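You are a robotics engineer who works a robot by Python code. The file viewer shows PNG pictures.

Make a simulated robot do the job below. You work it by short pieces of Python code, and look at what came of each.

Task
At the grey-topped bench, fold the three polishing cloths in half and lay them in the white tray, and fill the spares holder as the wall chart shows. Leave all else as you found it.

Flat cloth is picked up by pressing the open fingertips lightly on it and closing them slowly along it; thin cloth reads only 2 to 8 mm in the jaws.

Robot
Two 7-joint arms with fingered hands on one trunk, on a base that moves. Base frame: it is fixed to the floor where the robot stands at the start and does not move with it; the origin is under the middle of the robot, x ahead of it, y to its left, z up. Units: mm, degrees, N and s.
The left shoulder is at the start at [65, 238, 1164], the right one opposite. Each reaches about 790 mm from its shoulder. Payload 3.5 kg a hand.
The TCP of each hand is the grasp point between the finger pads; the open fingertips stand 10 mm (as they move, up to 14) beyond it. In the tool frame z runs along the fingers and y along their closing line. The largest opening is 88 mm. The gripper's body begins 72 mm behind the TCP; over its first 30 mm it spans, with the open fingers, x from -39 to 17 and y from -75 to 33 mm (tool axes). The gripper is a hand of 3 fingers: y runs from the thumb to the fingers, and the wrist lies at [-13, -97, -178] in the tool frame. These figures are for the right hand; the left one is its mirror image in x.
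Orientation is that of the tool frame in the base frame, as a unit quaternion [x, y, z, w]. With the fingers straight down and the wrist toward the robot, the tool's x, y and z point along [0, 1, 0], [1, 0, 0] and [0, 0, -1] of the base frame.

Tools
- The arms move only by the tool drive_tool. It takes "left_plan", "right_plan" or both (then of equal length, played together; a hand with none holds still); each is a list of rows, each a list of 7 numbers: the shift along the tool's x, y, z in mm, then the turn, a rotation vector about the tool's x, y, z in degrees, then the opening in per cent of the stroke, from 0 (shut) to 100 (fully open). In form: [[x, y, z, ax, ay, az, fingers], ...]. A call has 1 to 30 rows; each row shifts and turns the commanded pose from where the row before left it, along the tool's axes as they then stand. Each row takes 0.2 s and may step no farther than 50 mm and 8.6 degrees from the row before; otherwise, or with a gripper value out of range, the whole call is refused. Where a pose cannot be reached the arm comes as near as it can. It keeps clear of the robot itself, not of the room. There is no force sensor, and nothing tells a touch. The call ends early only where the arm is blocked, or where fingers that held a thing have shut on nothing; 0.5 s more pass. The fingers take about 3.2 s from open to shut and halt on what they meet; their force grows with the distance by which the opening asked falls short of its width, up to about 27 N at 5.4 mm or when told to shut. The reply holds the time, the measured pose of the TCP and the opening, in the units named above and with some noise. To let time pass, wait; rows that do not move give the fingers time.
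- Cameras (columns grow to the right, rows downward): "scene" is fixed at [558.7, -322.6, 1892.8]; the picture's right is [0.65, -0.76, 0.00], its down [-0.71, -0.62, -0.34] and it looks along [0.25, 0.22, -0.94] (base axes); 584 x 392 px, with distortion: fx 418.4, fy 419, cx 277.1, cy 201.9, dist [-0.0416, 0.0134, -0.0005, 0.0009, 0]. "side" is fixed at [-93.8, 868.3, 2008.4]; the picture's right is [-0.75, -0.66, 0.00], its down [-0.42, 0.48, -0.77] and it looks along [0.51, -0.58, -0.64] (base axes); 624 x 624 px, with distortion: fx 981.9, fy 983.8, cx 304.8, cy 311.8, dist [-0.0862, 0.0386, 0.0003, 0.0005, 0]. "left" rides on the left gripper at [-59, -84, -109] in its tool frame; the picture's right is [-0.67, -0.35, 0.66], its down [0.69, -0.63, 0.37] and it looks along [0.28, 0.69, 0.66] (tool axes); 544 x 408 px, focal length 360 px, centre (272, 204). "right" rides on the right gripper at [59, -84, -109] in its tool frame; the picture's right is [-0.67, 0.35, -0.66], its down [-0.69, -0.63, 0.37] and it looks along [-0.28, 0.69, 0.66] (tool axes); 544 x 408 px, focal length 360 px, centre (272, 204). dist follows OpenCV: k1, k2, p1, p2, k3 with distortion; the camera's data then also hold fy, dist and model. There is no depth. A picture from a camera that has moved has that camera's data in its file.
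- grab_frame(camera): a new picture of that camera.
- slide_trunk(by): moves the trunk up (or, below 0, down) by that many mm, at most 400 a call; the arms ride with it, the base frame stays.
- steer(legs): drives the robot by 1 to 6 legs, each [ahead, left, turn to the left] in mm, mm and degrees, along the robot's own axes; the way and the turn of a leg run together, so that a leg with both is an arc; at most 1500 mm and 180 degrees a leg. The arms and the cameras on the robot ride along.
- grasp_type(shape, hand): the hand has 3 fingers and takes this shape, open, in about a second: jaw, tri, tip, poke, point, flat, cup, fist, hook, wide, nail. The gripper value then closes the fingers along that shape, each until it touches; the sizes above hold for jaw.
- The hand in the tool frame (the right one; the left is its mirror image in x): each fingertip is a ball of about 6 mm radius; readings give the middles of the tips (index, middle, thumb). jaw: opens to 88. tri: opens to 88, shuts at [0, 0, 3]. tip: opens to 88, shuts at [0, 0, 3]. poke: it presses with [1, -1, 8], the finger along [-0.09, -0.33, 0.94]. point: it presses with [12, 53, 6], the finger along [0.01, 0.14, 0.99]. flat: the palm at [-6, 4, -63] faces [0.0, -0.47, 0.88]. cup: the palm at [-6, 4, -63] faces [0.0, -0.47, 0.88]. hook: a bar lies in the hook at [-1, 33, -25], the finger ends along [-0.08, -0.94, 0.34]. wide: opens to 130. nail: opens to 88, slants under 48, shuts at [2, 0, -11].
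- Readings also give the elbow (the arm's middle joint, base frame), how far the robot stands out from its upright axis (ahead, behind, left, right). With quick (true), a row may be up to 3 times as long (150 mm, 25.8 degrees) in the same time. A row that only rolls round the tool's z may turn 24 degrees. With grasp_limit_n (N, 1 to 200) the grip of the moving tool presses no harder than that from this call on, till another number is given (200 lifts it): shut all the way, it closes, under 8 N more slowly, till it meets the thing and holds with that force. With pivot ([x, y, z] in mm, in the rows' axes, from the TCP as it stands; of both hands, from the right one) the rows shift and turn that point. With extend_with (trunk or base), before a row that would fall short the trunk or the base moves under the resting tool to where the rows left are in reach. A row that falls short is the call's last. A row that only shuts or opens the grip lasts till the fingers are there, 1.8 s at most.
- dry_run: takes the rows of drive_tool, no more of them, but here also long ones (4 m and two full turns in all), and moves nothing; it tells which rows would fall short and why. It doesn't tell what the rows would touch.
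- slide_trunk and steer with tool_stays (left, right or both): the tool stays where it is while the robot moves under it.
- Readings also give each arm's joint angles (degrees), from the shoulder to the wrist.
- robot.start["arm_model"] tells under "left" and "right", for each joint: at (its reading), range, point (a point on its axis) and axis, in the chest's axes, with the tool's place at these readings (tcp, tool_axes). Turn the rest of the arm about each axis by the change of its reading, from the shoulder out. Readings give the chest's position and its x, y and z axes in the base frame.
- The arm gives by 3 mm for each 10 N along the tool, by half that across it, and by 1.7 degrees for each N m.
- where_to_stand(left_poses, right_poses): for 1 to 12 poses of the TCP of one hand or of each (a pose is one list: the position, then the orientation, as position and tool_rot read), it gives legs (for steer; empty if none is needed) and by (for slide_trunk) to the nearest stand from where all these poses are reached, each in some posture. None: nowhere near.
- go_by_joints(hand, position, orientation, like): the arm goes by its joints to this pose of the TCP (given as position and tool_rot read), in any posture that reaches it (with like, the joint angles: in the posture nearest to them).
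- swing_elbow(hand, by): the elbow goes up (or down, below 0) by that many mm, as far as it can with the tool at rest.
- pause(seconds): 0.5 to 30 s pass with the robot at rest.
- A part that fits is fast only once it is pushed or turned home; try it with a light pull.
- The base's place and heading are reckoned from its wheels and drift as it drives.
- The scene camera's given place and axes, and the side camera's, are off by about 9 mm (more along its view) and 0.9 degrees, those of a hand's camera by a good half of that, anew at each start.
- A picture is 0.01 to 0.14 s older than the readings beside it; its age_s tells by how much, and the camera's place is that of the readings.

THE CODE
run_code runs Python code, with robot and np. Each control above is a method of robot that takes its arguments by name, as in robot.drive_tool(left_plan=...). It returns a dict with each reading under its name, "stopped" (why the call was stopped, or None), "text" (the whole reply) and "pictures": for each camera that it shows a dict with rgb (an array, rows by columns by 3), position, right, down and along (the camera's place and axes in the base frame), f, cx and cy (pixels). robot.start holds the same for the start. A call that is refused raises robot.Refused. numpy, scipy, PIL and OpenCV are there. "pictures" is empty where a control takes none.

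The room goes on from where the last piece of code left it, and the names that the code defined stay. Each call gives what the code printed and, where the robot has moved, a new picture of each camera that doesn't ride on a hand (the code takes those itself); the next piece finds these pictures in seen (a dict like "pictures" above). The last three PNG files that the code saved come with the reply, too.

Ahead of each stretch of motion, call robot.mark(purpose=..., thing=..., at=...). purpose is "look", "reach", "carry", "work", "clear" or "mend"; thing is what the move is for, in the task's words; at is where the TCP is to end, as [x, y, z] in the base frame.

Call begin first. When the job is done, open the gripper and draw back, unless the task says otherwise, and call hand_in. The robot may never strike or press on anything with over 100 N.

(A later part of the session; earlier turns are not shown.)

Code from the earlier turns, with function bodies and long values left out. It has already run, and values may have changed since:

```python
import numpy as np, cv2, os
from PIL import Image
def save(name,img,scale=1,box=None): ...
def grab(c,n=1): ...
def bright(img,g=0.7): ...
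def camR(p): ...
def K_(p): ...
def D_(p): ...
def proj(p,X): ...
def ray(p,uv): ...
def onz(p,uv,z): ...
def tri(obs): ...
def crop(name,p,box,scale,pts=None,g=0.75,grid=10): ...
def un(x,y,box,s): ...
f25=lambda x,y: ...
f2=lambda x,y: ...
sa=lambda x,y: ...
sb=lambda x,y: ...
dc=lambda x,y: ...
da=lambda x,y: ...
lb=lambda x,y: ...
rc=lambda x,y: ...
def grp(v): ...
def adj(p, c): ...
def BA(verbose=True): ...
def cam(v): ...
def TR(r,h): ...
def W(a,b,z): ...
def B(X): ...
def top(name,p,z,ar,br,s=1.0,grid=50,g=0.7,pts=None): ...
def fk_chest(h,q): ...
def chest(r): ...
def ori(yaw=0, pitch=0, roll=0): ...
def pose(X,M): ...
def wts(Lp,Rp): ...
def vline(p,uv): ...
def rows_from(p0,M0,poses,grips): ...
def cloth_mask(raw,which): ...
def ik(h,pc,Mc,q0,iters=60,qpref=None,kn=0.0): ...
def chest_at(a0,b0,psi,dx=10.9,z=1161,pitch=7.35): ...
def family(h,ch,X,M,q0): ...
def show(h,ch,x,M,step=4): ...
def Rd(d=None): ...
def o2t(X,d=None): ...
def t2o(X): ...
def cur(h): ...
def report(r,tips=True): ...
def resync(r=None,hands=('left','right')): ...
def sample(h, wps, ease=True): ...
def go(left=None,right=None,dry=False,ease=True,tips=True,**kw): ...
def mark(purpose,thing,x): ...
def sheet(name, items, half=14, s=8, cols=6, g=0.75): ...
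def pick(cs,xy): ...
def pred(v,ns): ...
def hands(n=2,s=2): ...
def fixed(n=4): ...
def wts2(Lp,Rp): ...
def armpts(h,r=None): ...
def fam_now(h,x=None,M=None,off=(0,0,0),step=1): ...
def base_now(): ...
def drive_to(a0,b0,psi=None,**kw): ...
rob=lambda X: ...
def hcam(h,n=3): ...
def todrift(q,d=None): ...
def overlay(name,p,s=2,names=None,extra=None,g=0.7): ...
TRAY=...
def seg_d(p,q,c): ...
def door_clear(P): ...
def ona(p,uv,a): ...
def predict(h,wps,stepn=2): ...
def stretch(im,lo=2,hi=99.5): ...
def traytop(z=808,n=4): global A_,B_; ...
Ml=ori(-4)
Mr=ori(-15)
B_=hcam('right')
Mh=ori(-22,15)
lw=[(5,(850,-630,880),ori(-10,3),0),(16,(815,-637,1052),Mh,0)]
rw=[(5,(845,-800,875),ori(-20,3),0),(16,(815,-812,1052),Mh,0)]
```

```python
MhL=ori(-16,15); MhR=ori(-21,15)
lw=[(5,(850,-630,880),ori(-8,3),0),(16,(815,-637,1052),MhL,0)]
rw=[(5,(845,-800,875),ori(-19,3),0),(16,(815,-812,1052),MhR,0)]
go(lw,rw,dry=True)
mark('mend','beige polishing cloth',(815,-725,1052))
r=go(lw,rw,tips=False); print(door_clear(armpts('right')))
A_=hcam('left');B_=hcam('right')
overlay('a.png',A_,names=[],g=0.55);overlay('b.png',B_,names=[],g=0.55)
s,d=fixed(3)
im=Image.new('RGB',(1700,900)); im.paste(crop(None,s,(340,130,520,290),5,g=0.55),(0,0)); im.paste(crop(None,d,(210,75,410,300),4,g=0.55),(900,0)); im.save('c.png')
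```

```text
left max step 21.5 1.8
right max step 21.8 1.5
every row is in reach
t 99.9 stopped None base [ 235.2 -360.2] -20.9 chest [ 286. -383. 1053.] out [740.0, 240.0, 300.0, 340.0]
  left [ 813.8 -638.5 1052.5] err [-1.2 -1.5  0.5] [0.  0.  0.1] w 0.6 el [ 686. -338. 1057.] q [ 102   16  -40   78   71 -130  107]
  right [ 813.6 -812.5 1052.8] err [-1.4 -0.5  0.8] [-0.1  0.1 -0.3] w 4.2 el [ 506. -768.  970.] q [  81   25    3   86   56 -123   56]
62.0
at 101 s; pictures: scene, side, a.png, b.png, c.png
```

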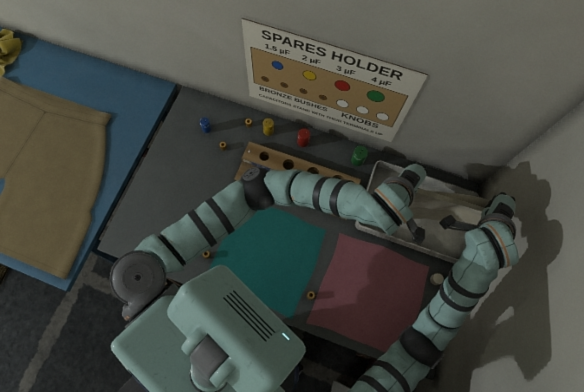

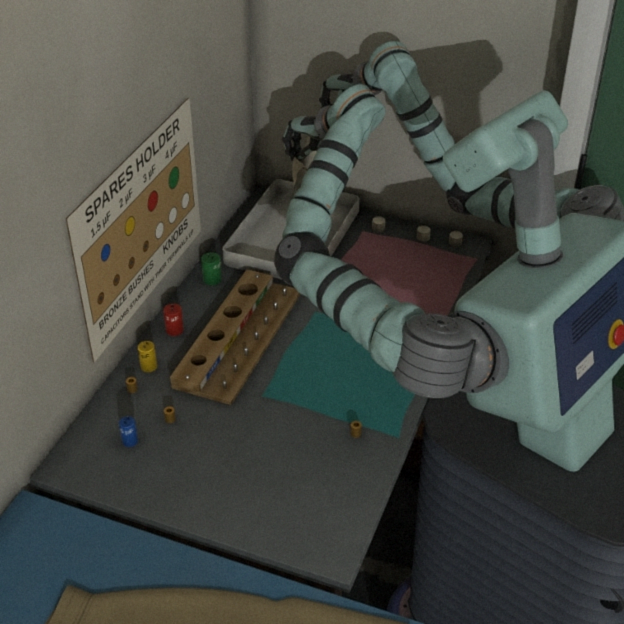

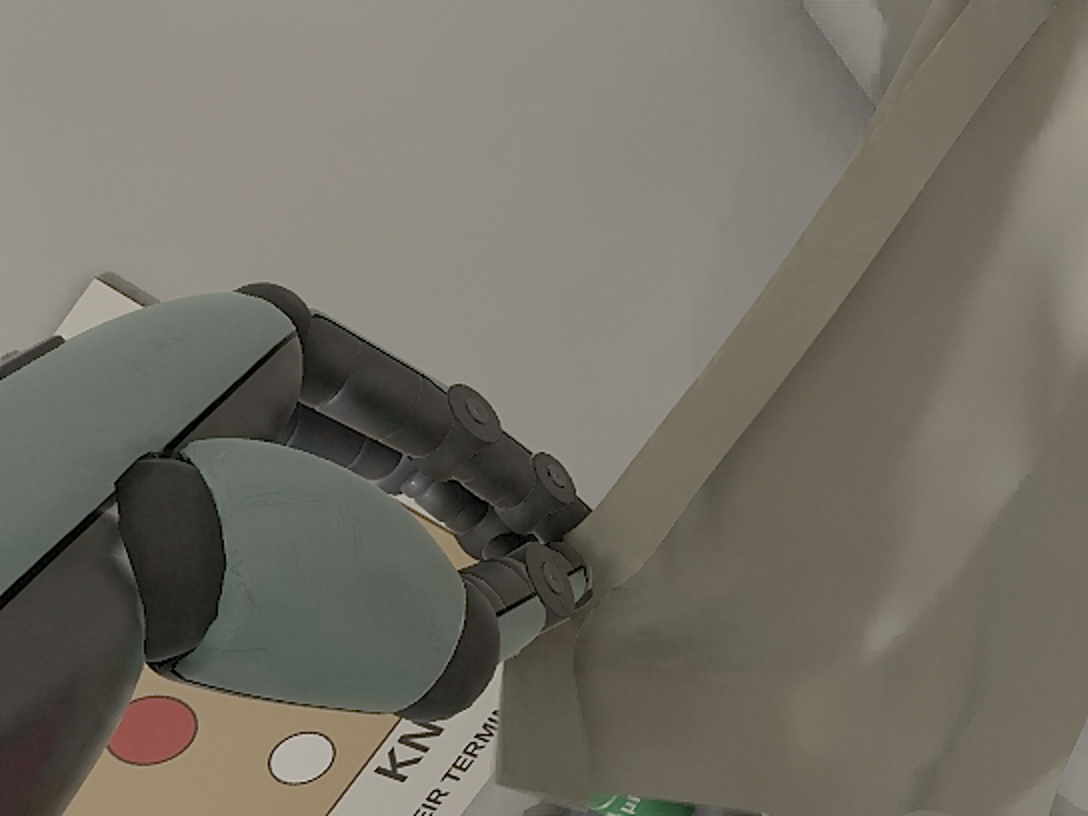

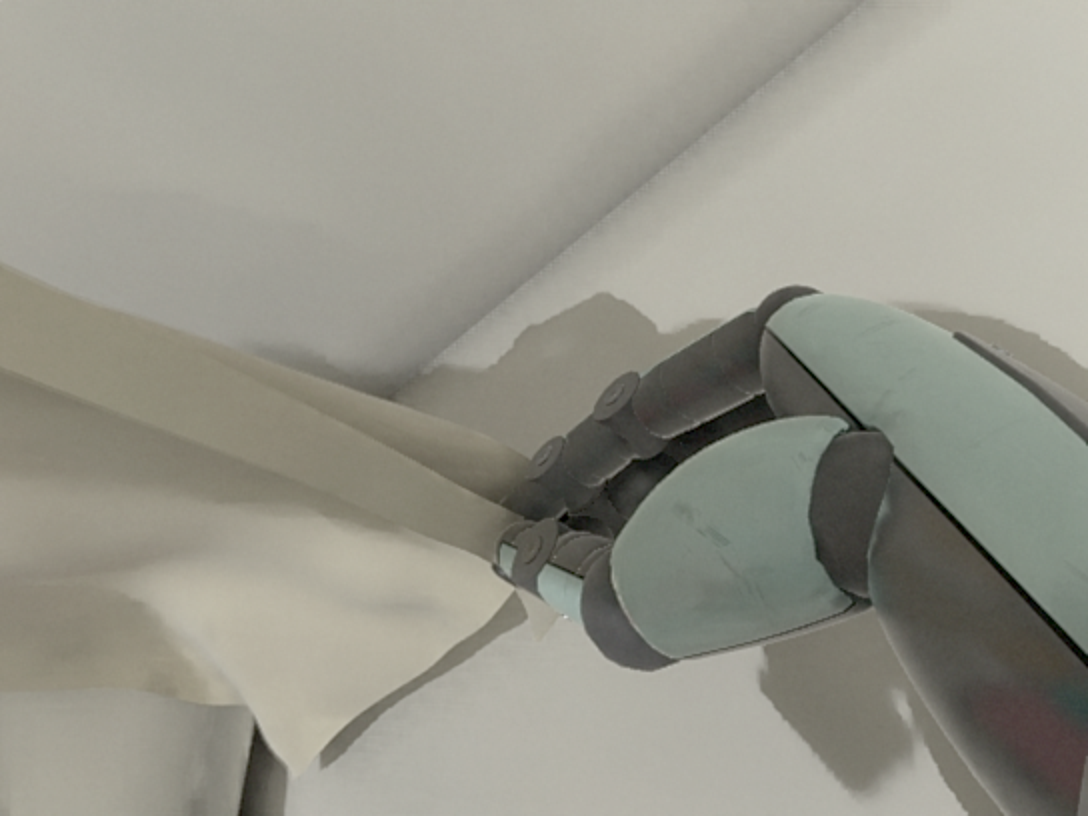

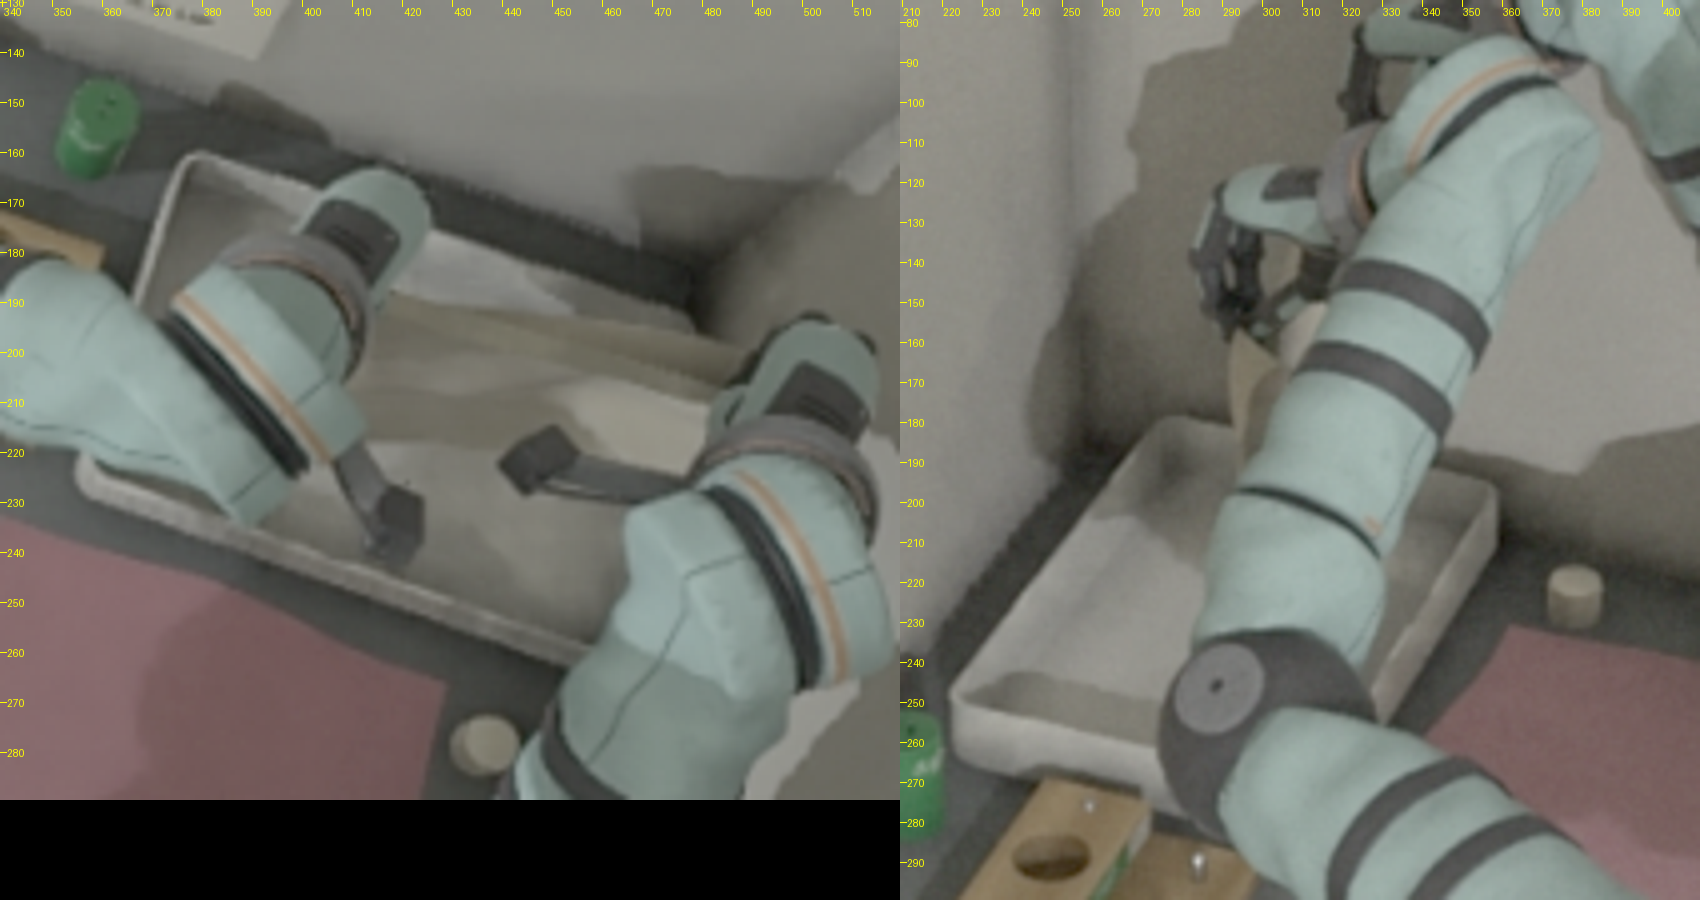

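```python
for z in (800,830,860,890,920,950):
    print(z,'R',[B(onz(B_,f2(*u),z))[:2].round(0) for u in [(0,695),(120,688),(250,706),(293,778)]],'S',[B(onz(s,u,z))[:2].round(0) for u in [(412,217),(437,220),(475,225)]],'L',[B(onz(A_,f2(*u),z))[:2].round(0) for u in [(1088,715),(1052,812)]])
crop('a.png',B_,(0,250,300,408),5,g=0.9,grid=20)
crop('b.png',A_,(240,200,544,408),5,g=0.6,grid=20)
```

```text
800 R [array([ 856., -778.]), array([ 868., -819.]), array([ 874., -880.]), array([ 845., -908.])] S [array([ 843., -718.]), array([ 858., -784.]), array([ 881., -885.])] L [array([ 834., -689.]), array([ 824., -652.])]
830 R [array([ 845., -772.]), array([ 856., -810.]), array([ 861., -865.]), array([ 835., -891.])] S [array([ 831., -712.]), array([ 846., -776.]), array([ 868., -874.])] L [array([ 822., -687.]), array([ 813., -653.])]
860 R [array([ 833., -766.]), array([ 844., -801.]), array([ 848., -850.]), array([ 825., -874.])] S [array([ 819., -706.]), array([ 833., -768.]), array([ 854., -863.])] L [array([ 810., -685.]), array([ 801., -655.])]
890 R [array([ 822., -760.]), array([ 831., -791.]), array([ 835., -835.]), array([ 815., -856.])] S [array([ 806., -700.]), array([ 821., -760.]), array([ 841., -853.])] L [array([ 797., -683.]), array([ 790., -656.])]
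920 R [array([ 811., -755.]), array([ 819., -782.]), array([ 823., -821.]), array([ 804., -839.])] S [array([ 794., -693.]), array([ 808., -752.]), array([ 828., -842.])] L [array([ 785., -682.]), array([ 779., -658.])]
950 R [array([ 800., -749.]), array([ 807., -772.]), array([ 810., -806.]), array([ 794., -822.])] S [array([ 782., -687.]), array([ 796., -745.]), array([ 815., -831.])] L [array([ 773., -680.]), array([ 767., -659.])]
at 101 s; pictures: a.png, b.png
```

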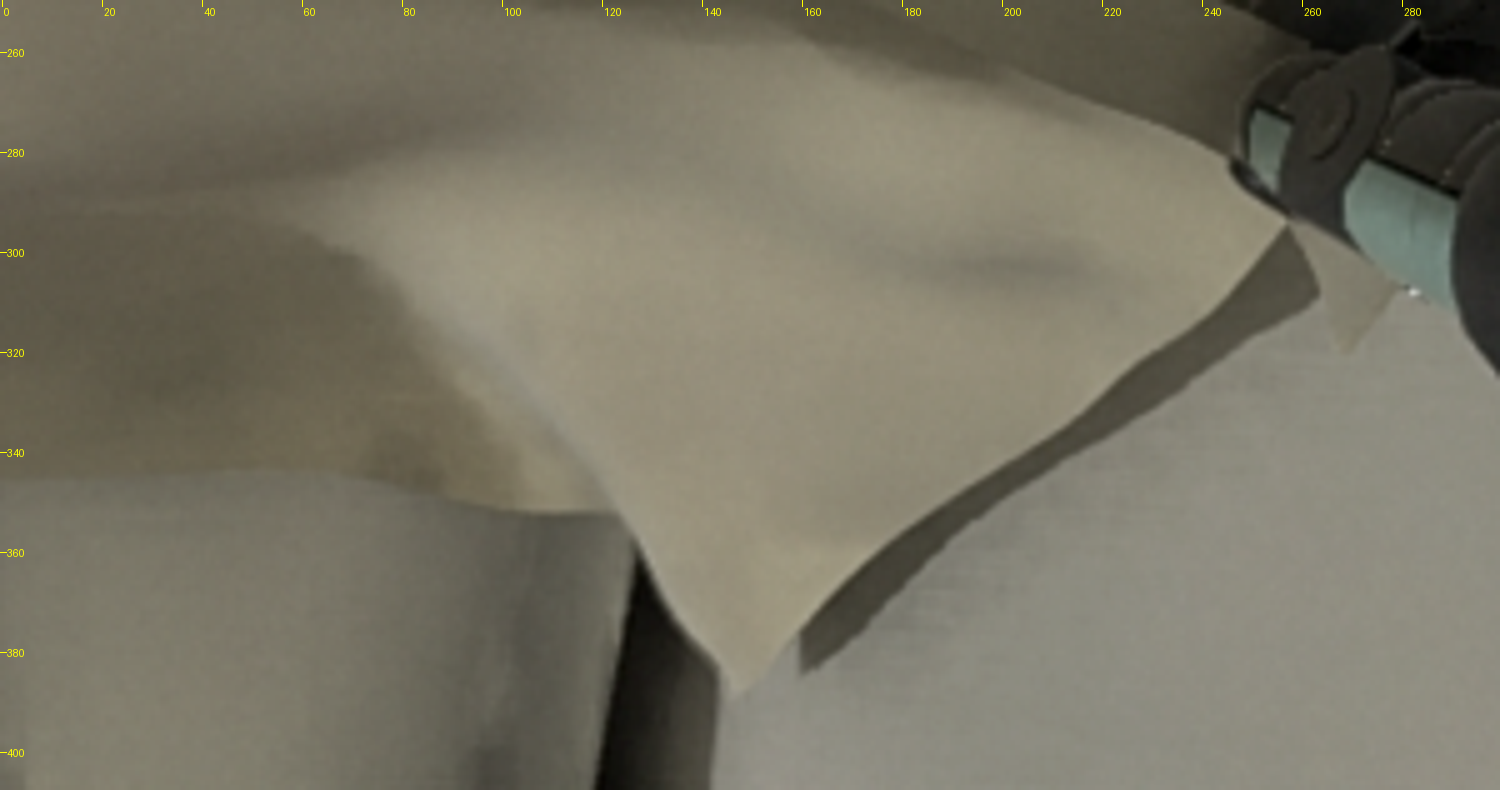

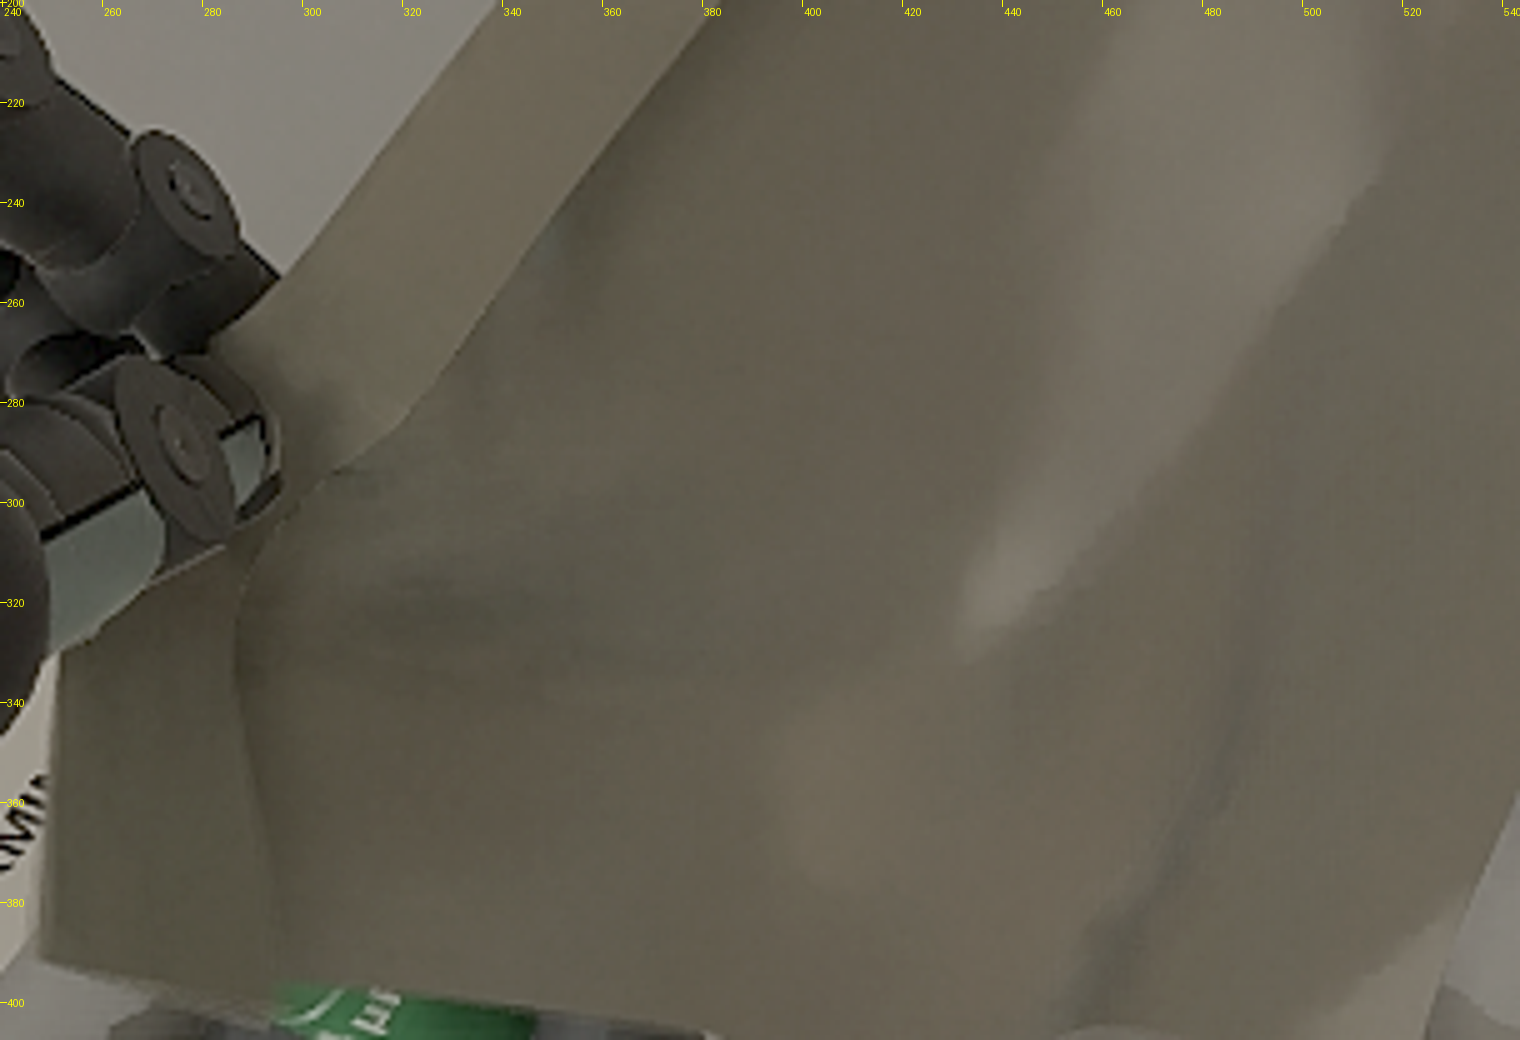

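```python
def onb(p,uv,b):
    d_=B(ray(p,uv)); o=B(p['position']); return o+d_*(b-o[1])/d_[1]
Sx=onb(B_,(160,384),-882); print('shadow',Sx.round(0))
for bb in (-830,-840,-850,-860,-870,-876):
    K=onb(B_,(147,389),bb); v=Sx-K; print(K.round(0),(v/np.linalg.norm(v)).round(2))
print('shadow2',onb(B_,(263,309),-882).round(0))
```

```text
shadow [ 828. -882.  866.]
[ 798. -830.  937.] [ 0.32 -0.56 -0.76]
[ 804. -840.  920.] [ 0.33 -0.58 -0.74]
[ 810. -850.  902.] [ 0.34 -0.62 -0.7 ]
[ 816. -860.  885.] [ 0.38 -0.7  -0.61]
[ 822. -870.  868.] [ 0.44 -0.89 -0.14]
[ 825. -876.  857.] [ 0.23 -0.56  0.79]
shadow2 [ 845. -882.  984.]
at 101 s; pictures: none, as the robot has not moved
```

```python
for aa in (810,825,840):
    print(aa,[ona(A_,u,aa).round(0) for u in [(248,391),(294,397),(380,406),(440,407)]],[ona(B_,u,aa).round(0) for u in [(269,320),(258,295),(210,336),(170,362)]])
print([ona(d,u,825).round(0) for u in [(293,160),(292,172),(295,190)]])
```

```text
810 [array([ 810., -595., 1034.]), array([ 810., -600., 1011.]), array([ 810., -612.,  958.]), array([ 810., -626.,  915.])] [array([ 810., -842., 1025.]), array([ 810., -819., 1039.]), array([ 810., -830.,  993.]), array([ 810., -834.,  951.])]
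825 [array([ 825., -585., 1020.]), array([ 825., -591.,  994.]), array([ 825., -605.,  935.]), array([ 825., -620.,  885.])] [array([ 825., -866., 1003.]), array([ 825., -839., 1020.]), array([ 825., -852.,  965.]), array([ 825., -857.,  916.])]
840 [array([ 840., -575., 1007.]), array([ 840., -581.,  977.]), array([ 840., -597.,  911.]), array([ 840., -615.,  856.])] [array([ 840., -889.,  982.]), array([ 840., -859., 1002.]), array([ 840., -873.,  938.]), array([ 840., -879.,  881.])]
[array([ 825., -646., 1036.]), array([ 825., -641., 1013.]), array([ 825., -655.,  963.])]
at 101 s; pictures: none, as the robot has not moved
```

```python
M1L=ori(-16,8); M1R=ori(-21,8)
path=[(5,768,1038,22,M1L,M1R),(8,775,1008,22,M1L,M1R),(11,815,985,20,ori(-16,12),ori(-21,12)),(14,862,955,16,MhL,MhR)]
lw=[(t,(a,-637+db,z+6),ML_,0) for t,a,z,db,ML_,MR_ in path]; rw=[(t,(a,-812+db,z),MR_,0) for t,a,z,db,ML_,MR_ in path]
go(lw,rw,dry=True); predict('right',rw,2)
```

```text
left max step 23.2 2.1
right max step 23.2 2.1
every row is in reach
   right 2 e 0.0 [  80.   23.    5.   89.   60. -132.   60.] el [ 510. -763.  965.] wr [ 667. -767. 1205.] 66.0
   right 4 e 0.0 [  80.   19.    9.   93.   67. -147.   68.] el [ 515. -746.  954.] wr [ 651. -759. 1207.] 75.0
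   right 6 e 0.0 [  78.   18.    9.   95.   67. -148.   69.] el [ 512. -744.  944.] wr [ 649. -757. 1196.] 76.0
   right 8 e 0.0 [  75.   19.    7.   95.   64. -141.   66.] el [ 503. -750.  931.] wr [ 656. -757. 1174.] 70.0
   right 10 e 0.0 [  73.   22.    2.   92.   57. -128.   60.] el [ 496. -759.  927.] wr [ 673. -756. 1154.] 64.0
   right 12 e 0.0 [  73.   23.   -2.   86.   50. -112.   55.] el [ 494. -764.  928.] wr [ 700. -756. 1127.] 61.0
   right 14 e 0.0 [  74.   23.   -6.   79.   44. -101.   51.] el [ 496. -764.  931.] wr [ 725. -756. 1105.] 61.0
at 105 s; pictures: scene, side
```

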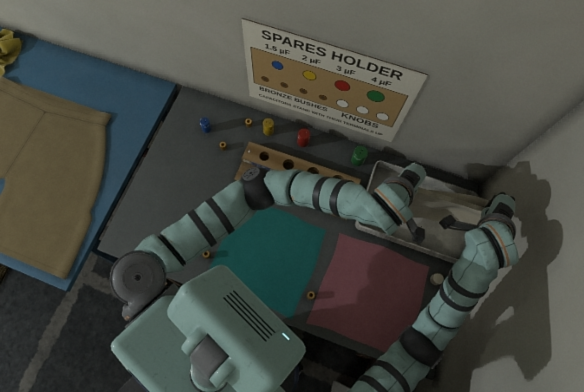

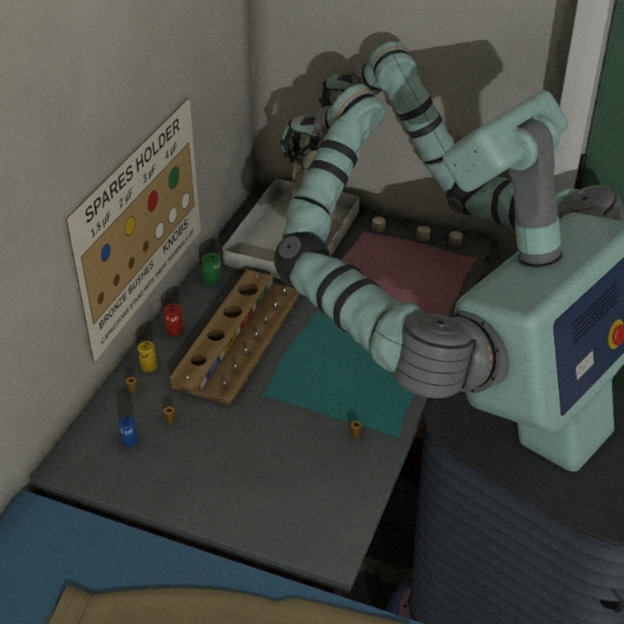

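```python
M1L=ori(-16,5); M1R=ori(-21,5)
mark('carry','beige polishing cloth',(820,-725,818))
r=go([(7,(772,-615,1034),M1L,0)],[(7,(772,-790,1026),M1R,0)],tips=False)
def look3():
    global A_,B_,s,d
    A_=hcam('left');B_=hcam('right')
    overlay('a.png',A_,names=[],extra=TRAY,g=0.55);overlay('b.png',B_,names=[],extra=TRAY,g=0.7)
    s,d=fixed(3)
    im=Image.new('RGB',(1700,900)); im.paste(crop(None,s,(340,130,520,290),5,g=0.55),(0,0)); im.paste(crop(None,d,(210,75,410,300),4,g=0.55),(900,0)); im.save('c.png')
look3()
```

```text
t 106.7 stopped None base [ 235.2 -360.2] -20.9 chest [ 286. -383. 1053.] out [690.0, 240.0, 300.0, 310.0]
  left [ 771.  -616.6 1034.4] err [-1.  -1.6  0.4] [-0.  -0.  -0.1] w 0.0 el [ 692. -327. 1056.] q [ 101   18  -40   84   94 -147  124]
  right [ 772.  -789.8 1026.4] err [-0.   0.2  0.4] [-0.2 -0.1  0.1] w 4.2 el [ 514. -738.  950.] q [  79   17   10   92   68 -150   69]
at 108 s; pictures: scene, side, a.png, b.png, c.png
```

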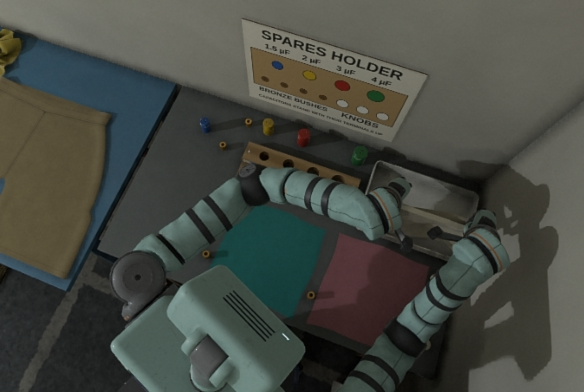

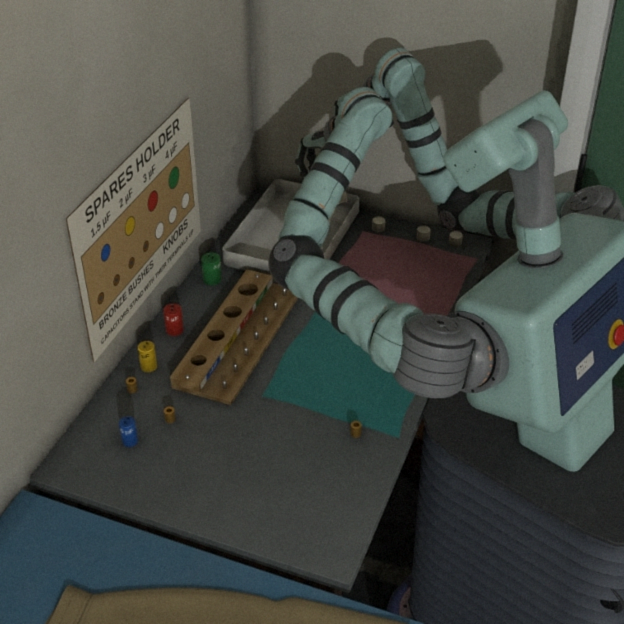

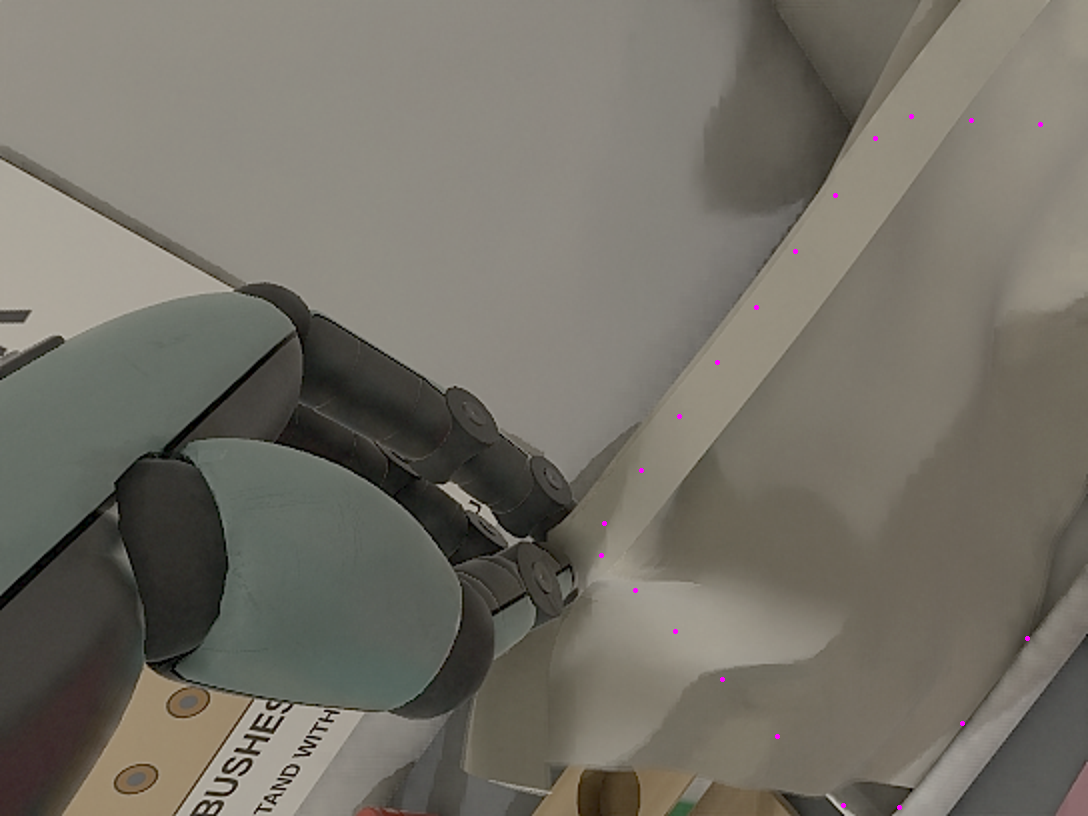

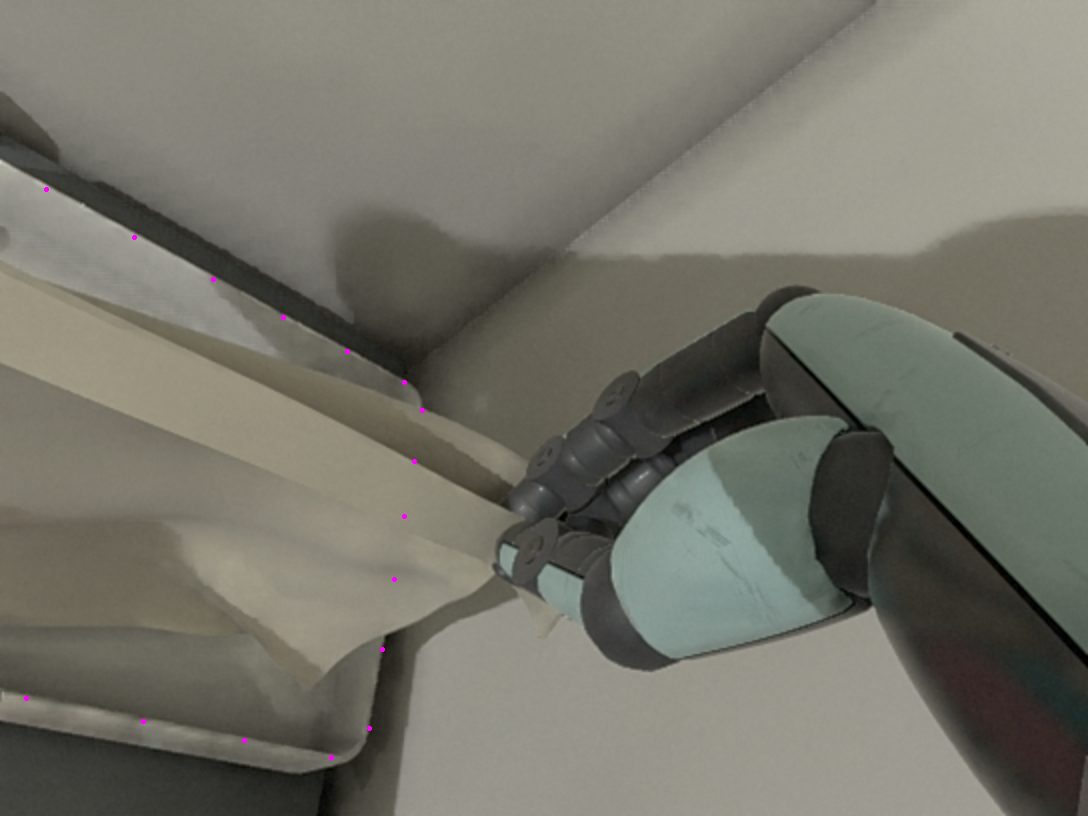

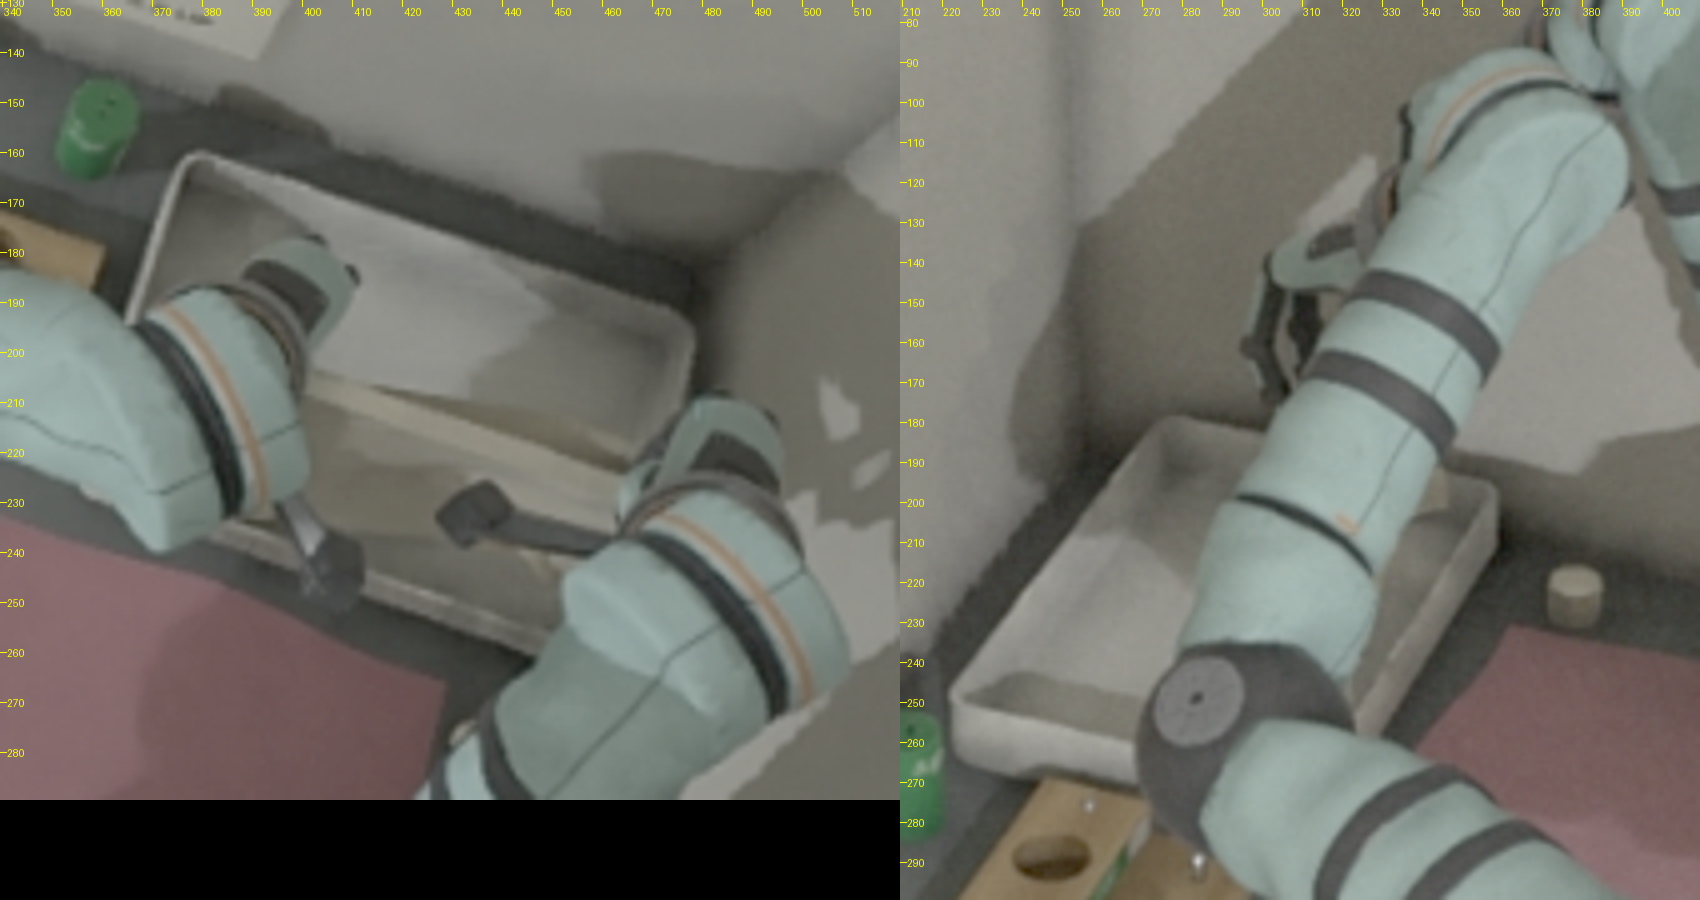

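```python
X,e=tri([(B_,f2(312,690)),(d,(346.5,202))]); print('kink',B(X).round(0),e)
for z in (806,830): print(z,[B(onz(A_,f2(*u),z))[:2].round(0) for u in [(905,785),(1030,610),(1085,505)]],[B(onz(B_,f2(*u),z))[:2].round(0) for u in [(0,630),(120,626),(245,634)]])
path=[(3,800,1010,21,6),(6,850,978,18,10),(9,895,940,12,15),(13,935,897,6,20)]
lw=[(t,(a,-637+db,z+(6 if t<9 else 2)),ori(-16,p),0) for t,a,z,db,p in path]; rw=[(t,(a,-812+db,z),ori(-21,p),0) for t,a,z,db,p in path]
q=go(lw,rw,dry=True); predict('right',rw,3)
if q['text'].startswith('every'):
    r=go(lw,rw,tips=False); look3()
```

```text
kink [ 782. -838.  834.] [3.2389473275412173, 3.238947327541034]
806 [array([ 774., -591.]), array([ 776., -676.]), array([ 782., -722.])] [array([ 788., -726.]), array([ 800., -763.]), array([ 810., -813.])]
830 [array([ 766., -596.]), array([ 768., -674.]), array([ 774., -717.])] [array([ 782., -724.]), array([ 792., -758.]), array([ 802., -805.])]
left max step 21.5 1.8
right max step 21.2 1.8
every row is in reach
   right 3 e 0.0 [  79.   20.    5.   86.   61. -135.   63.] el [ 511. -751.  952.] wr [ 685. -760. 1180.] 72.0
   right 6 e 0.0 [  78.   23.   -3.   77.   50. -112.   54.] el [ 507. -759.  952.] wr [ 725. -759. 1140.] 67.0
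   right 9 e 0.0 [ 78.  23.  -9.  68.  41. -90.  47.] el [ 507. -758.  949.] wr [ 757. -760. 1090.] 67.0
   right 12 e 0.0 [ 78.  22. -14.  57.  33. -71.  43.] el [ 510. -751.  949.] wr [ 782. -761. 1040.] 72.0
   right 13 e 0.0 [ 78.  22. -14.  55.  32. -69.  43.] el [ 511. -750.  949.] wr [ 785. -762. 1034.] 73.0
t 114.8 stopped None base [ 235.2 -360.2] -20.9 chest [ 287. -383. 1053.] out [840.0, 240.0, 300.0, 330.0]
  left [ 933.5 -632.5  900. ] err [-1.5 -1.5  1. ] [-0. -0.  0.] w 0.0 el [ 693. -308.  995.] q [ 91  19 -52  62  42 -86  89]
  right [ 934.4 -805.1  897.6] err [-0.6  0.9  0.6] [0.1 0.3 0.2] w 4.1 el [ 510. -747.  950.] q [ 78  22 -14  55  32 -69  42]
at 115 s; pictures: scene, side, a.png, b.png, c.png
```

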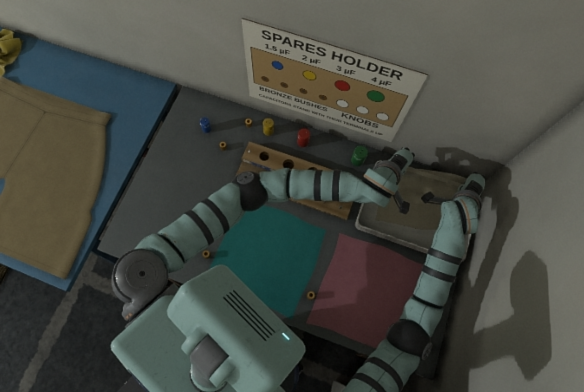

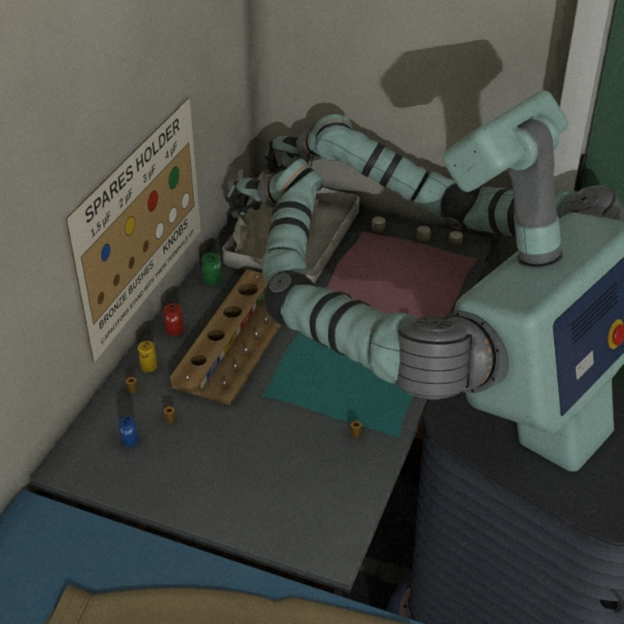

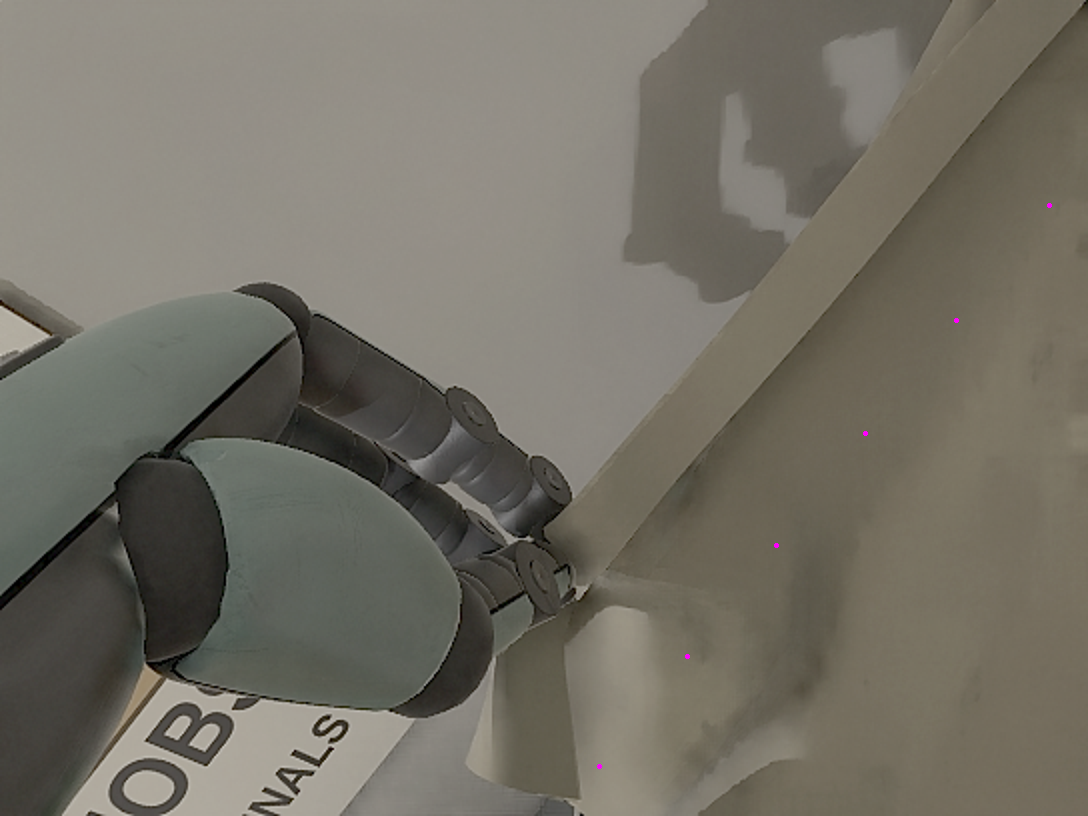

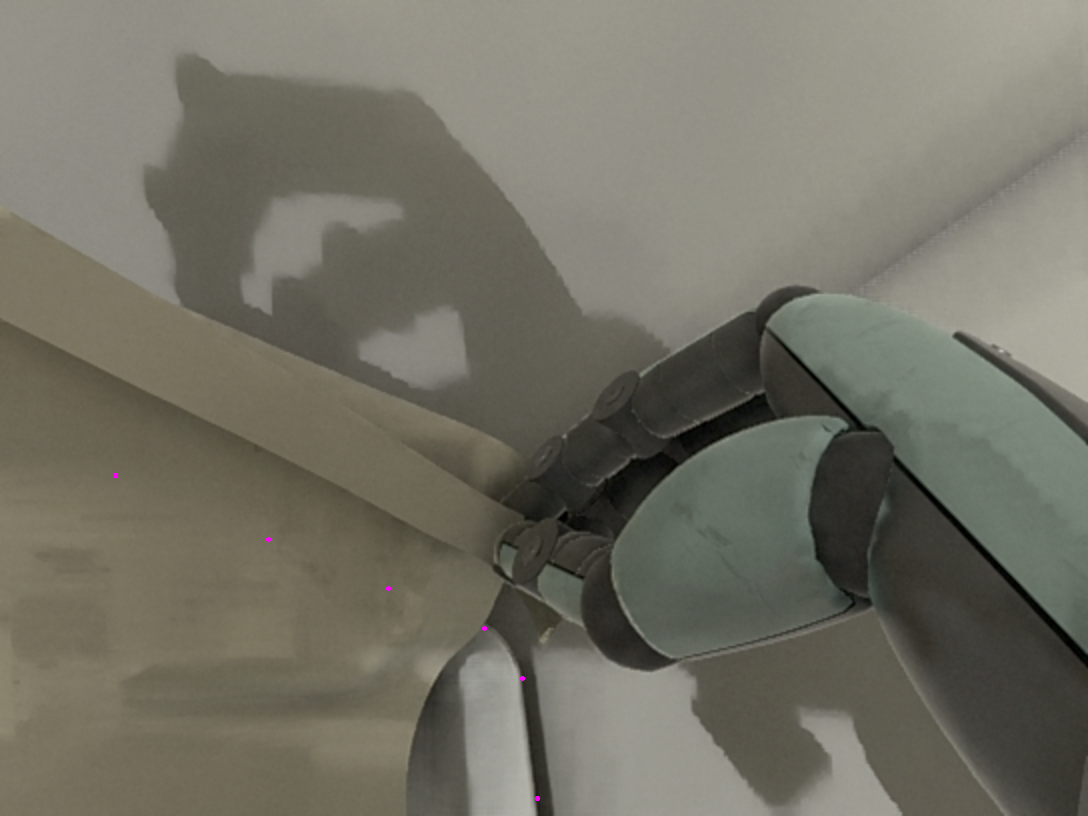

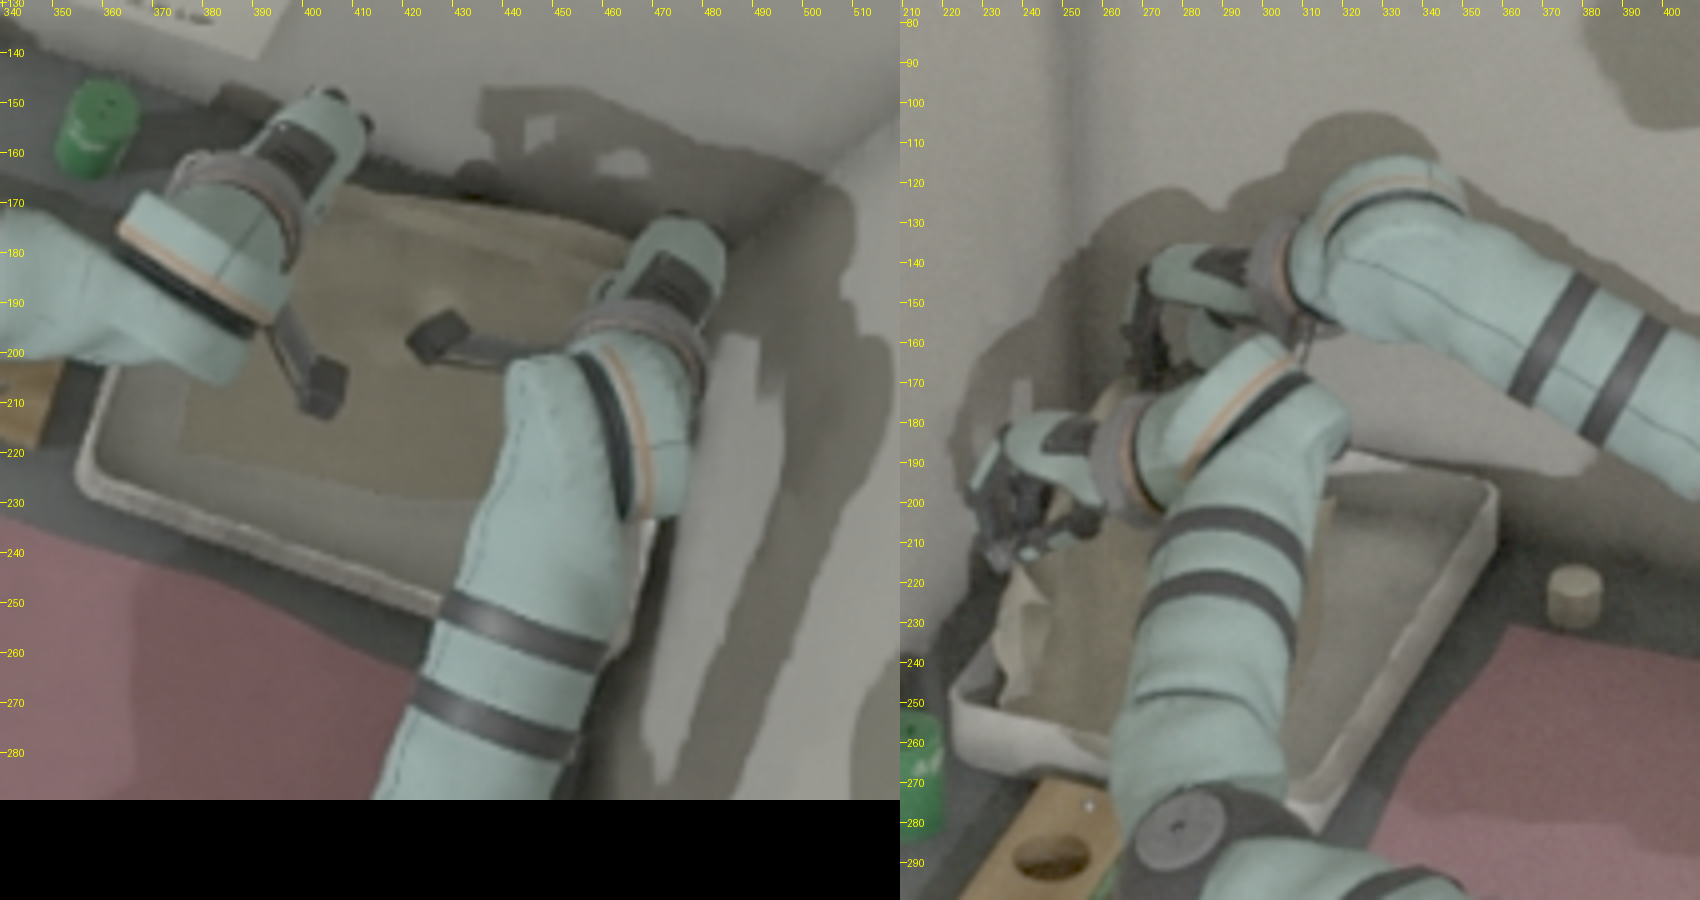

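```python
print([B(onz(s,u,806))[:2].round(0) for u in [(375.5,220),(398,224),(420,229),(437,229)]], B(onz(d,(318,199),806)).round(0),B(onz(d,(313,235),806)).round(0))
im,_=top(None,s,806,(730,1000),(-900,-540),3,20,g=0.6); stretch(im).save('a.png')
im,_=top(None,d,806,(730,1000),(-900,-540),3,20,g=0.6); stretch(im).save('b.png')
```

```text
[array([ 798., -626.]), array([ 808., -686.]), array([ 815., -745.]), array([ 831., -788.])] [ 855. -866.  806.] [ 817. -734.  806.]
at 115 s; pictures: a.png, b.png
```

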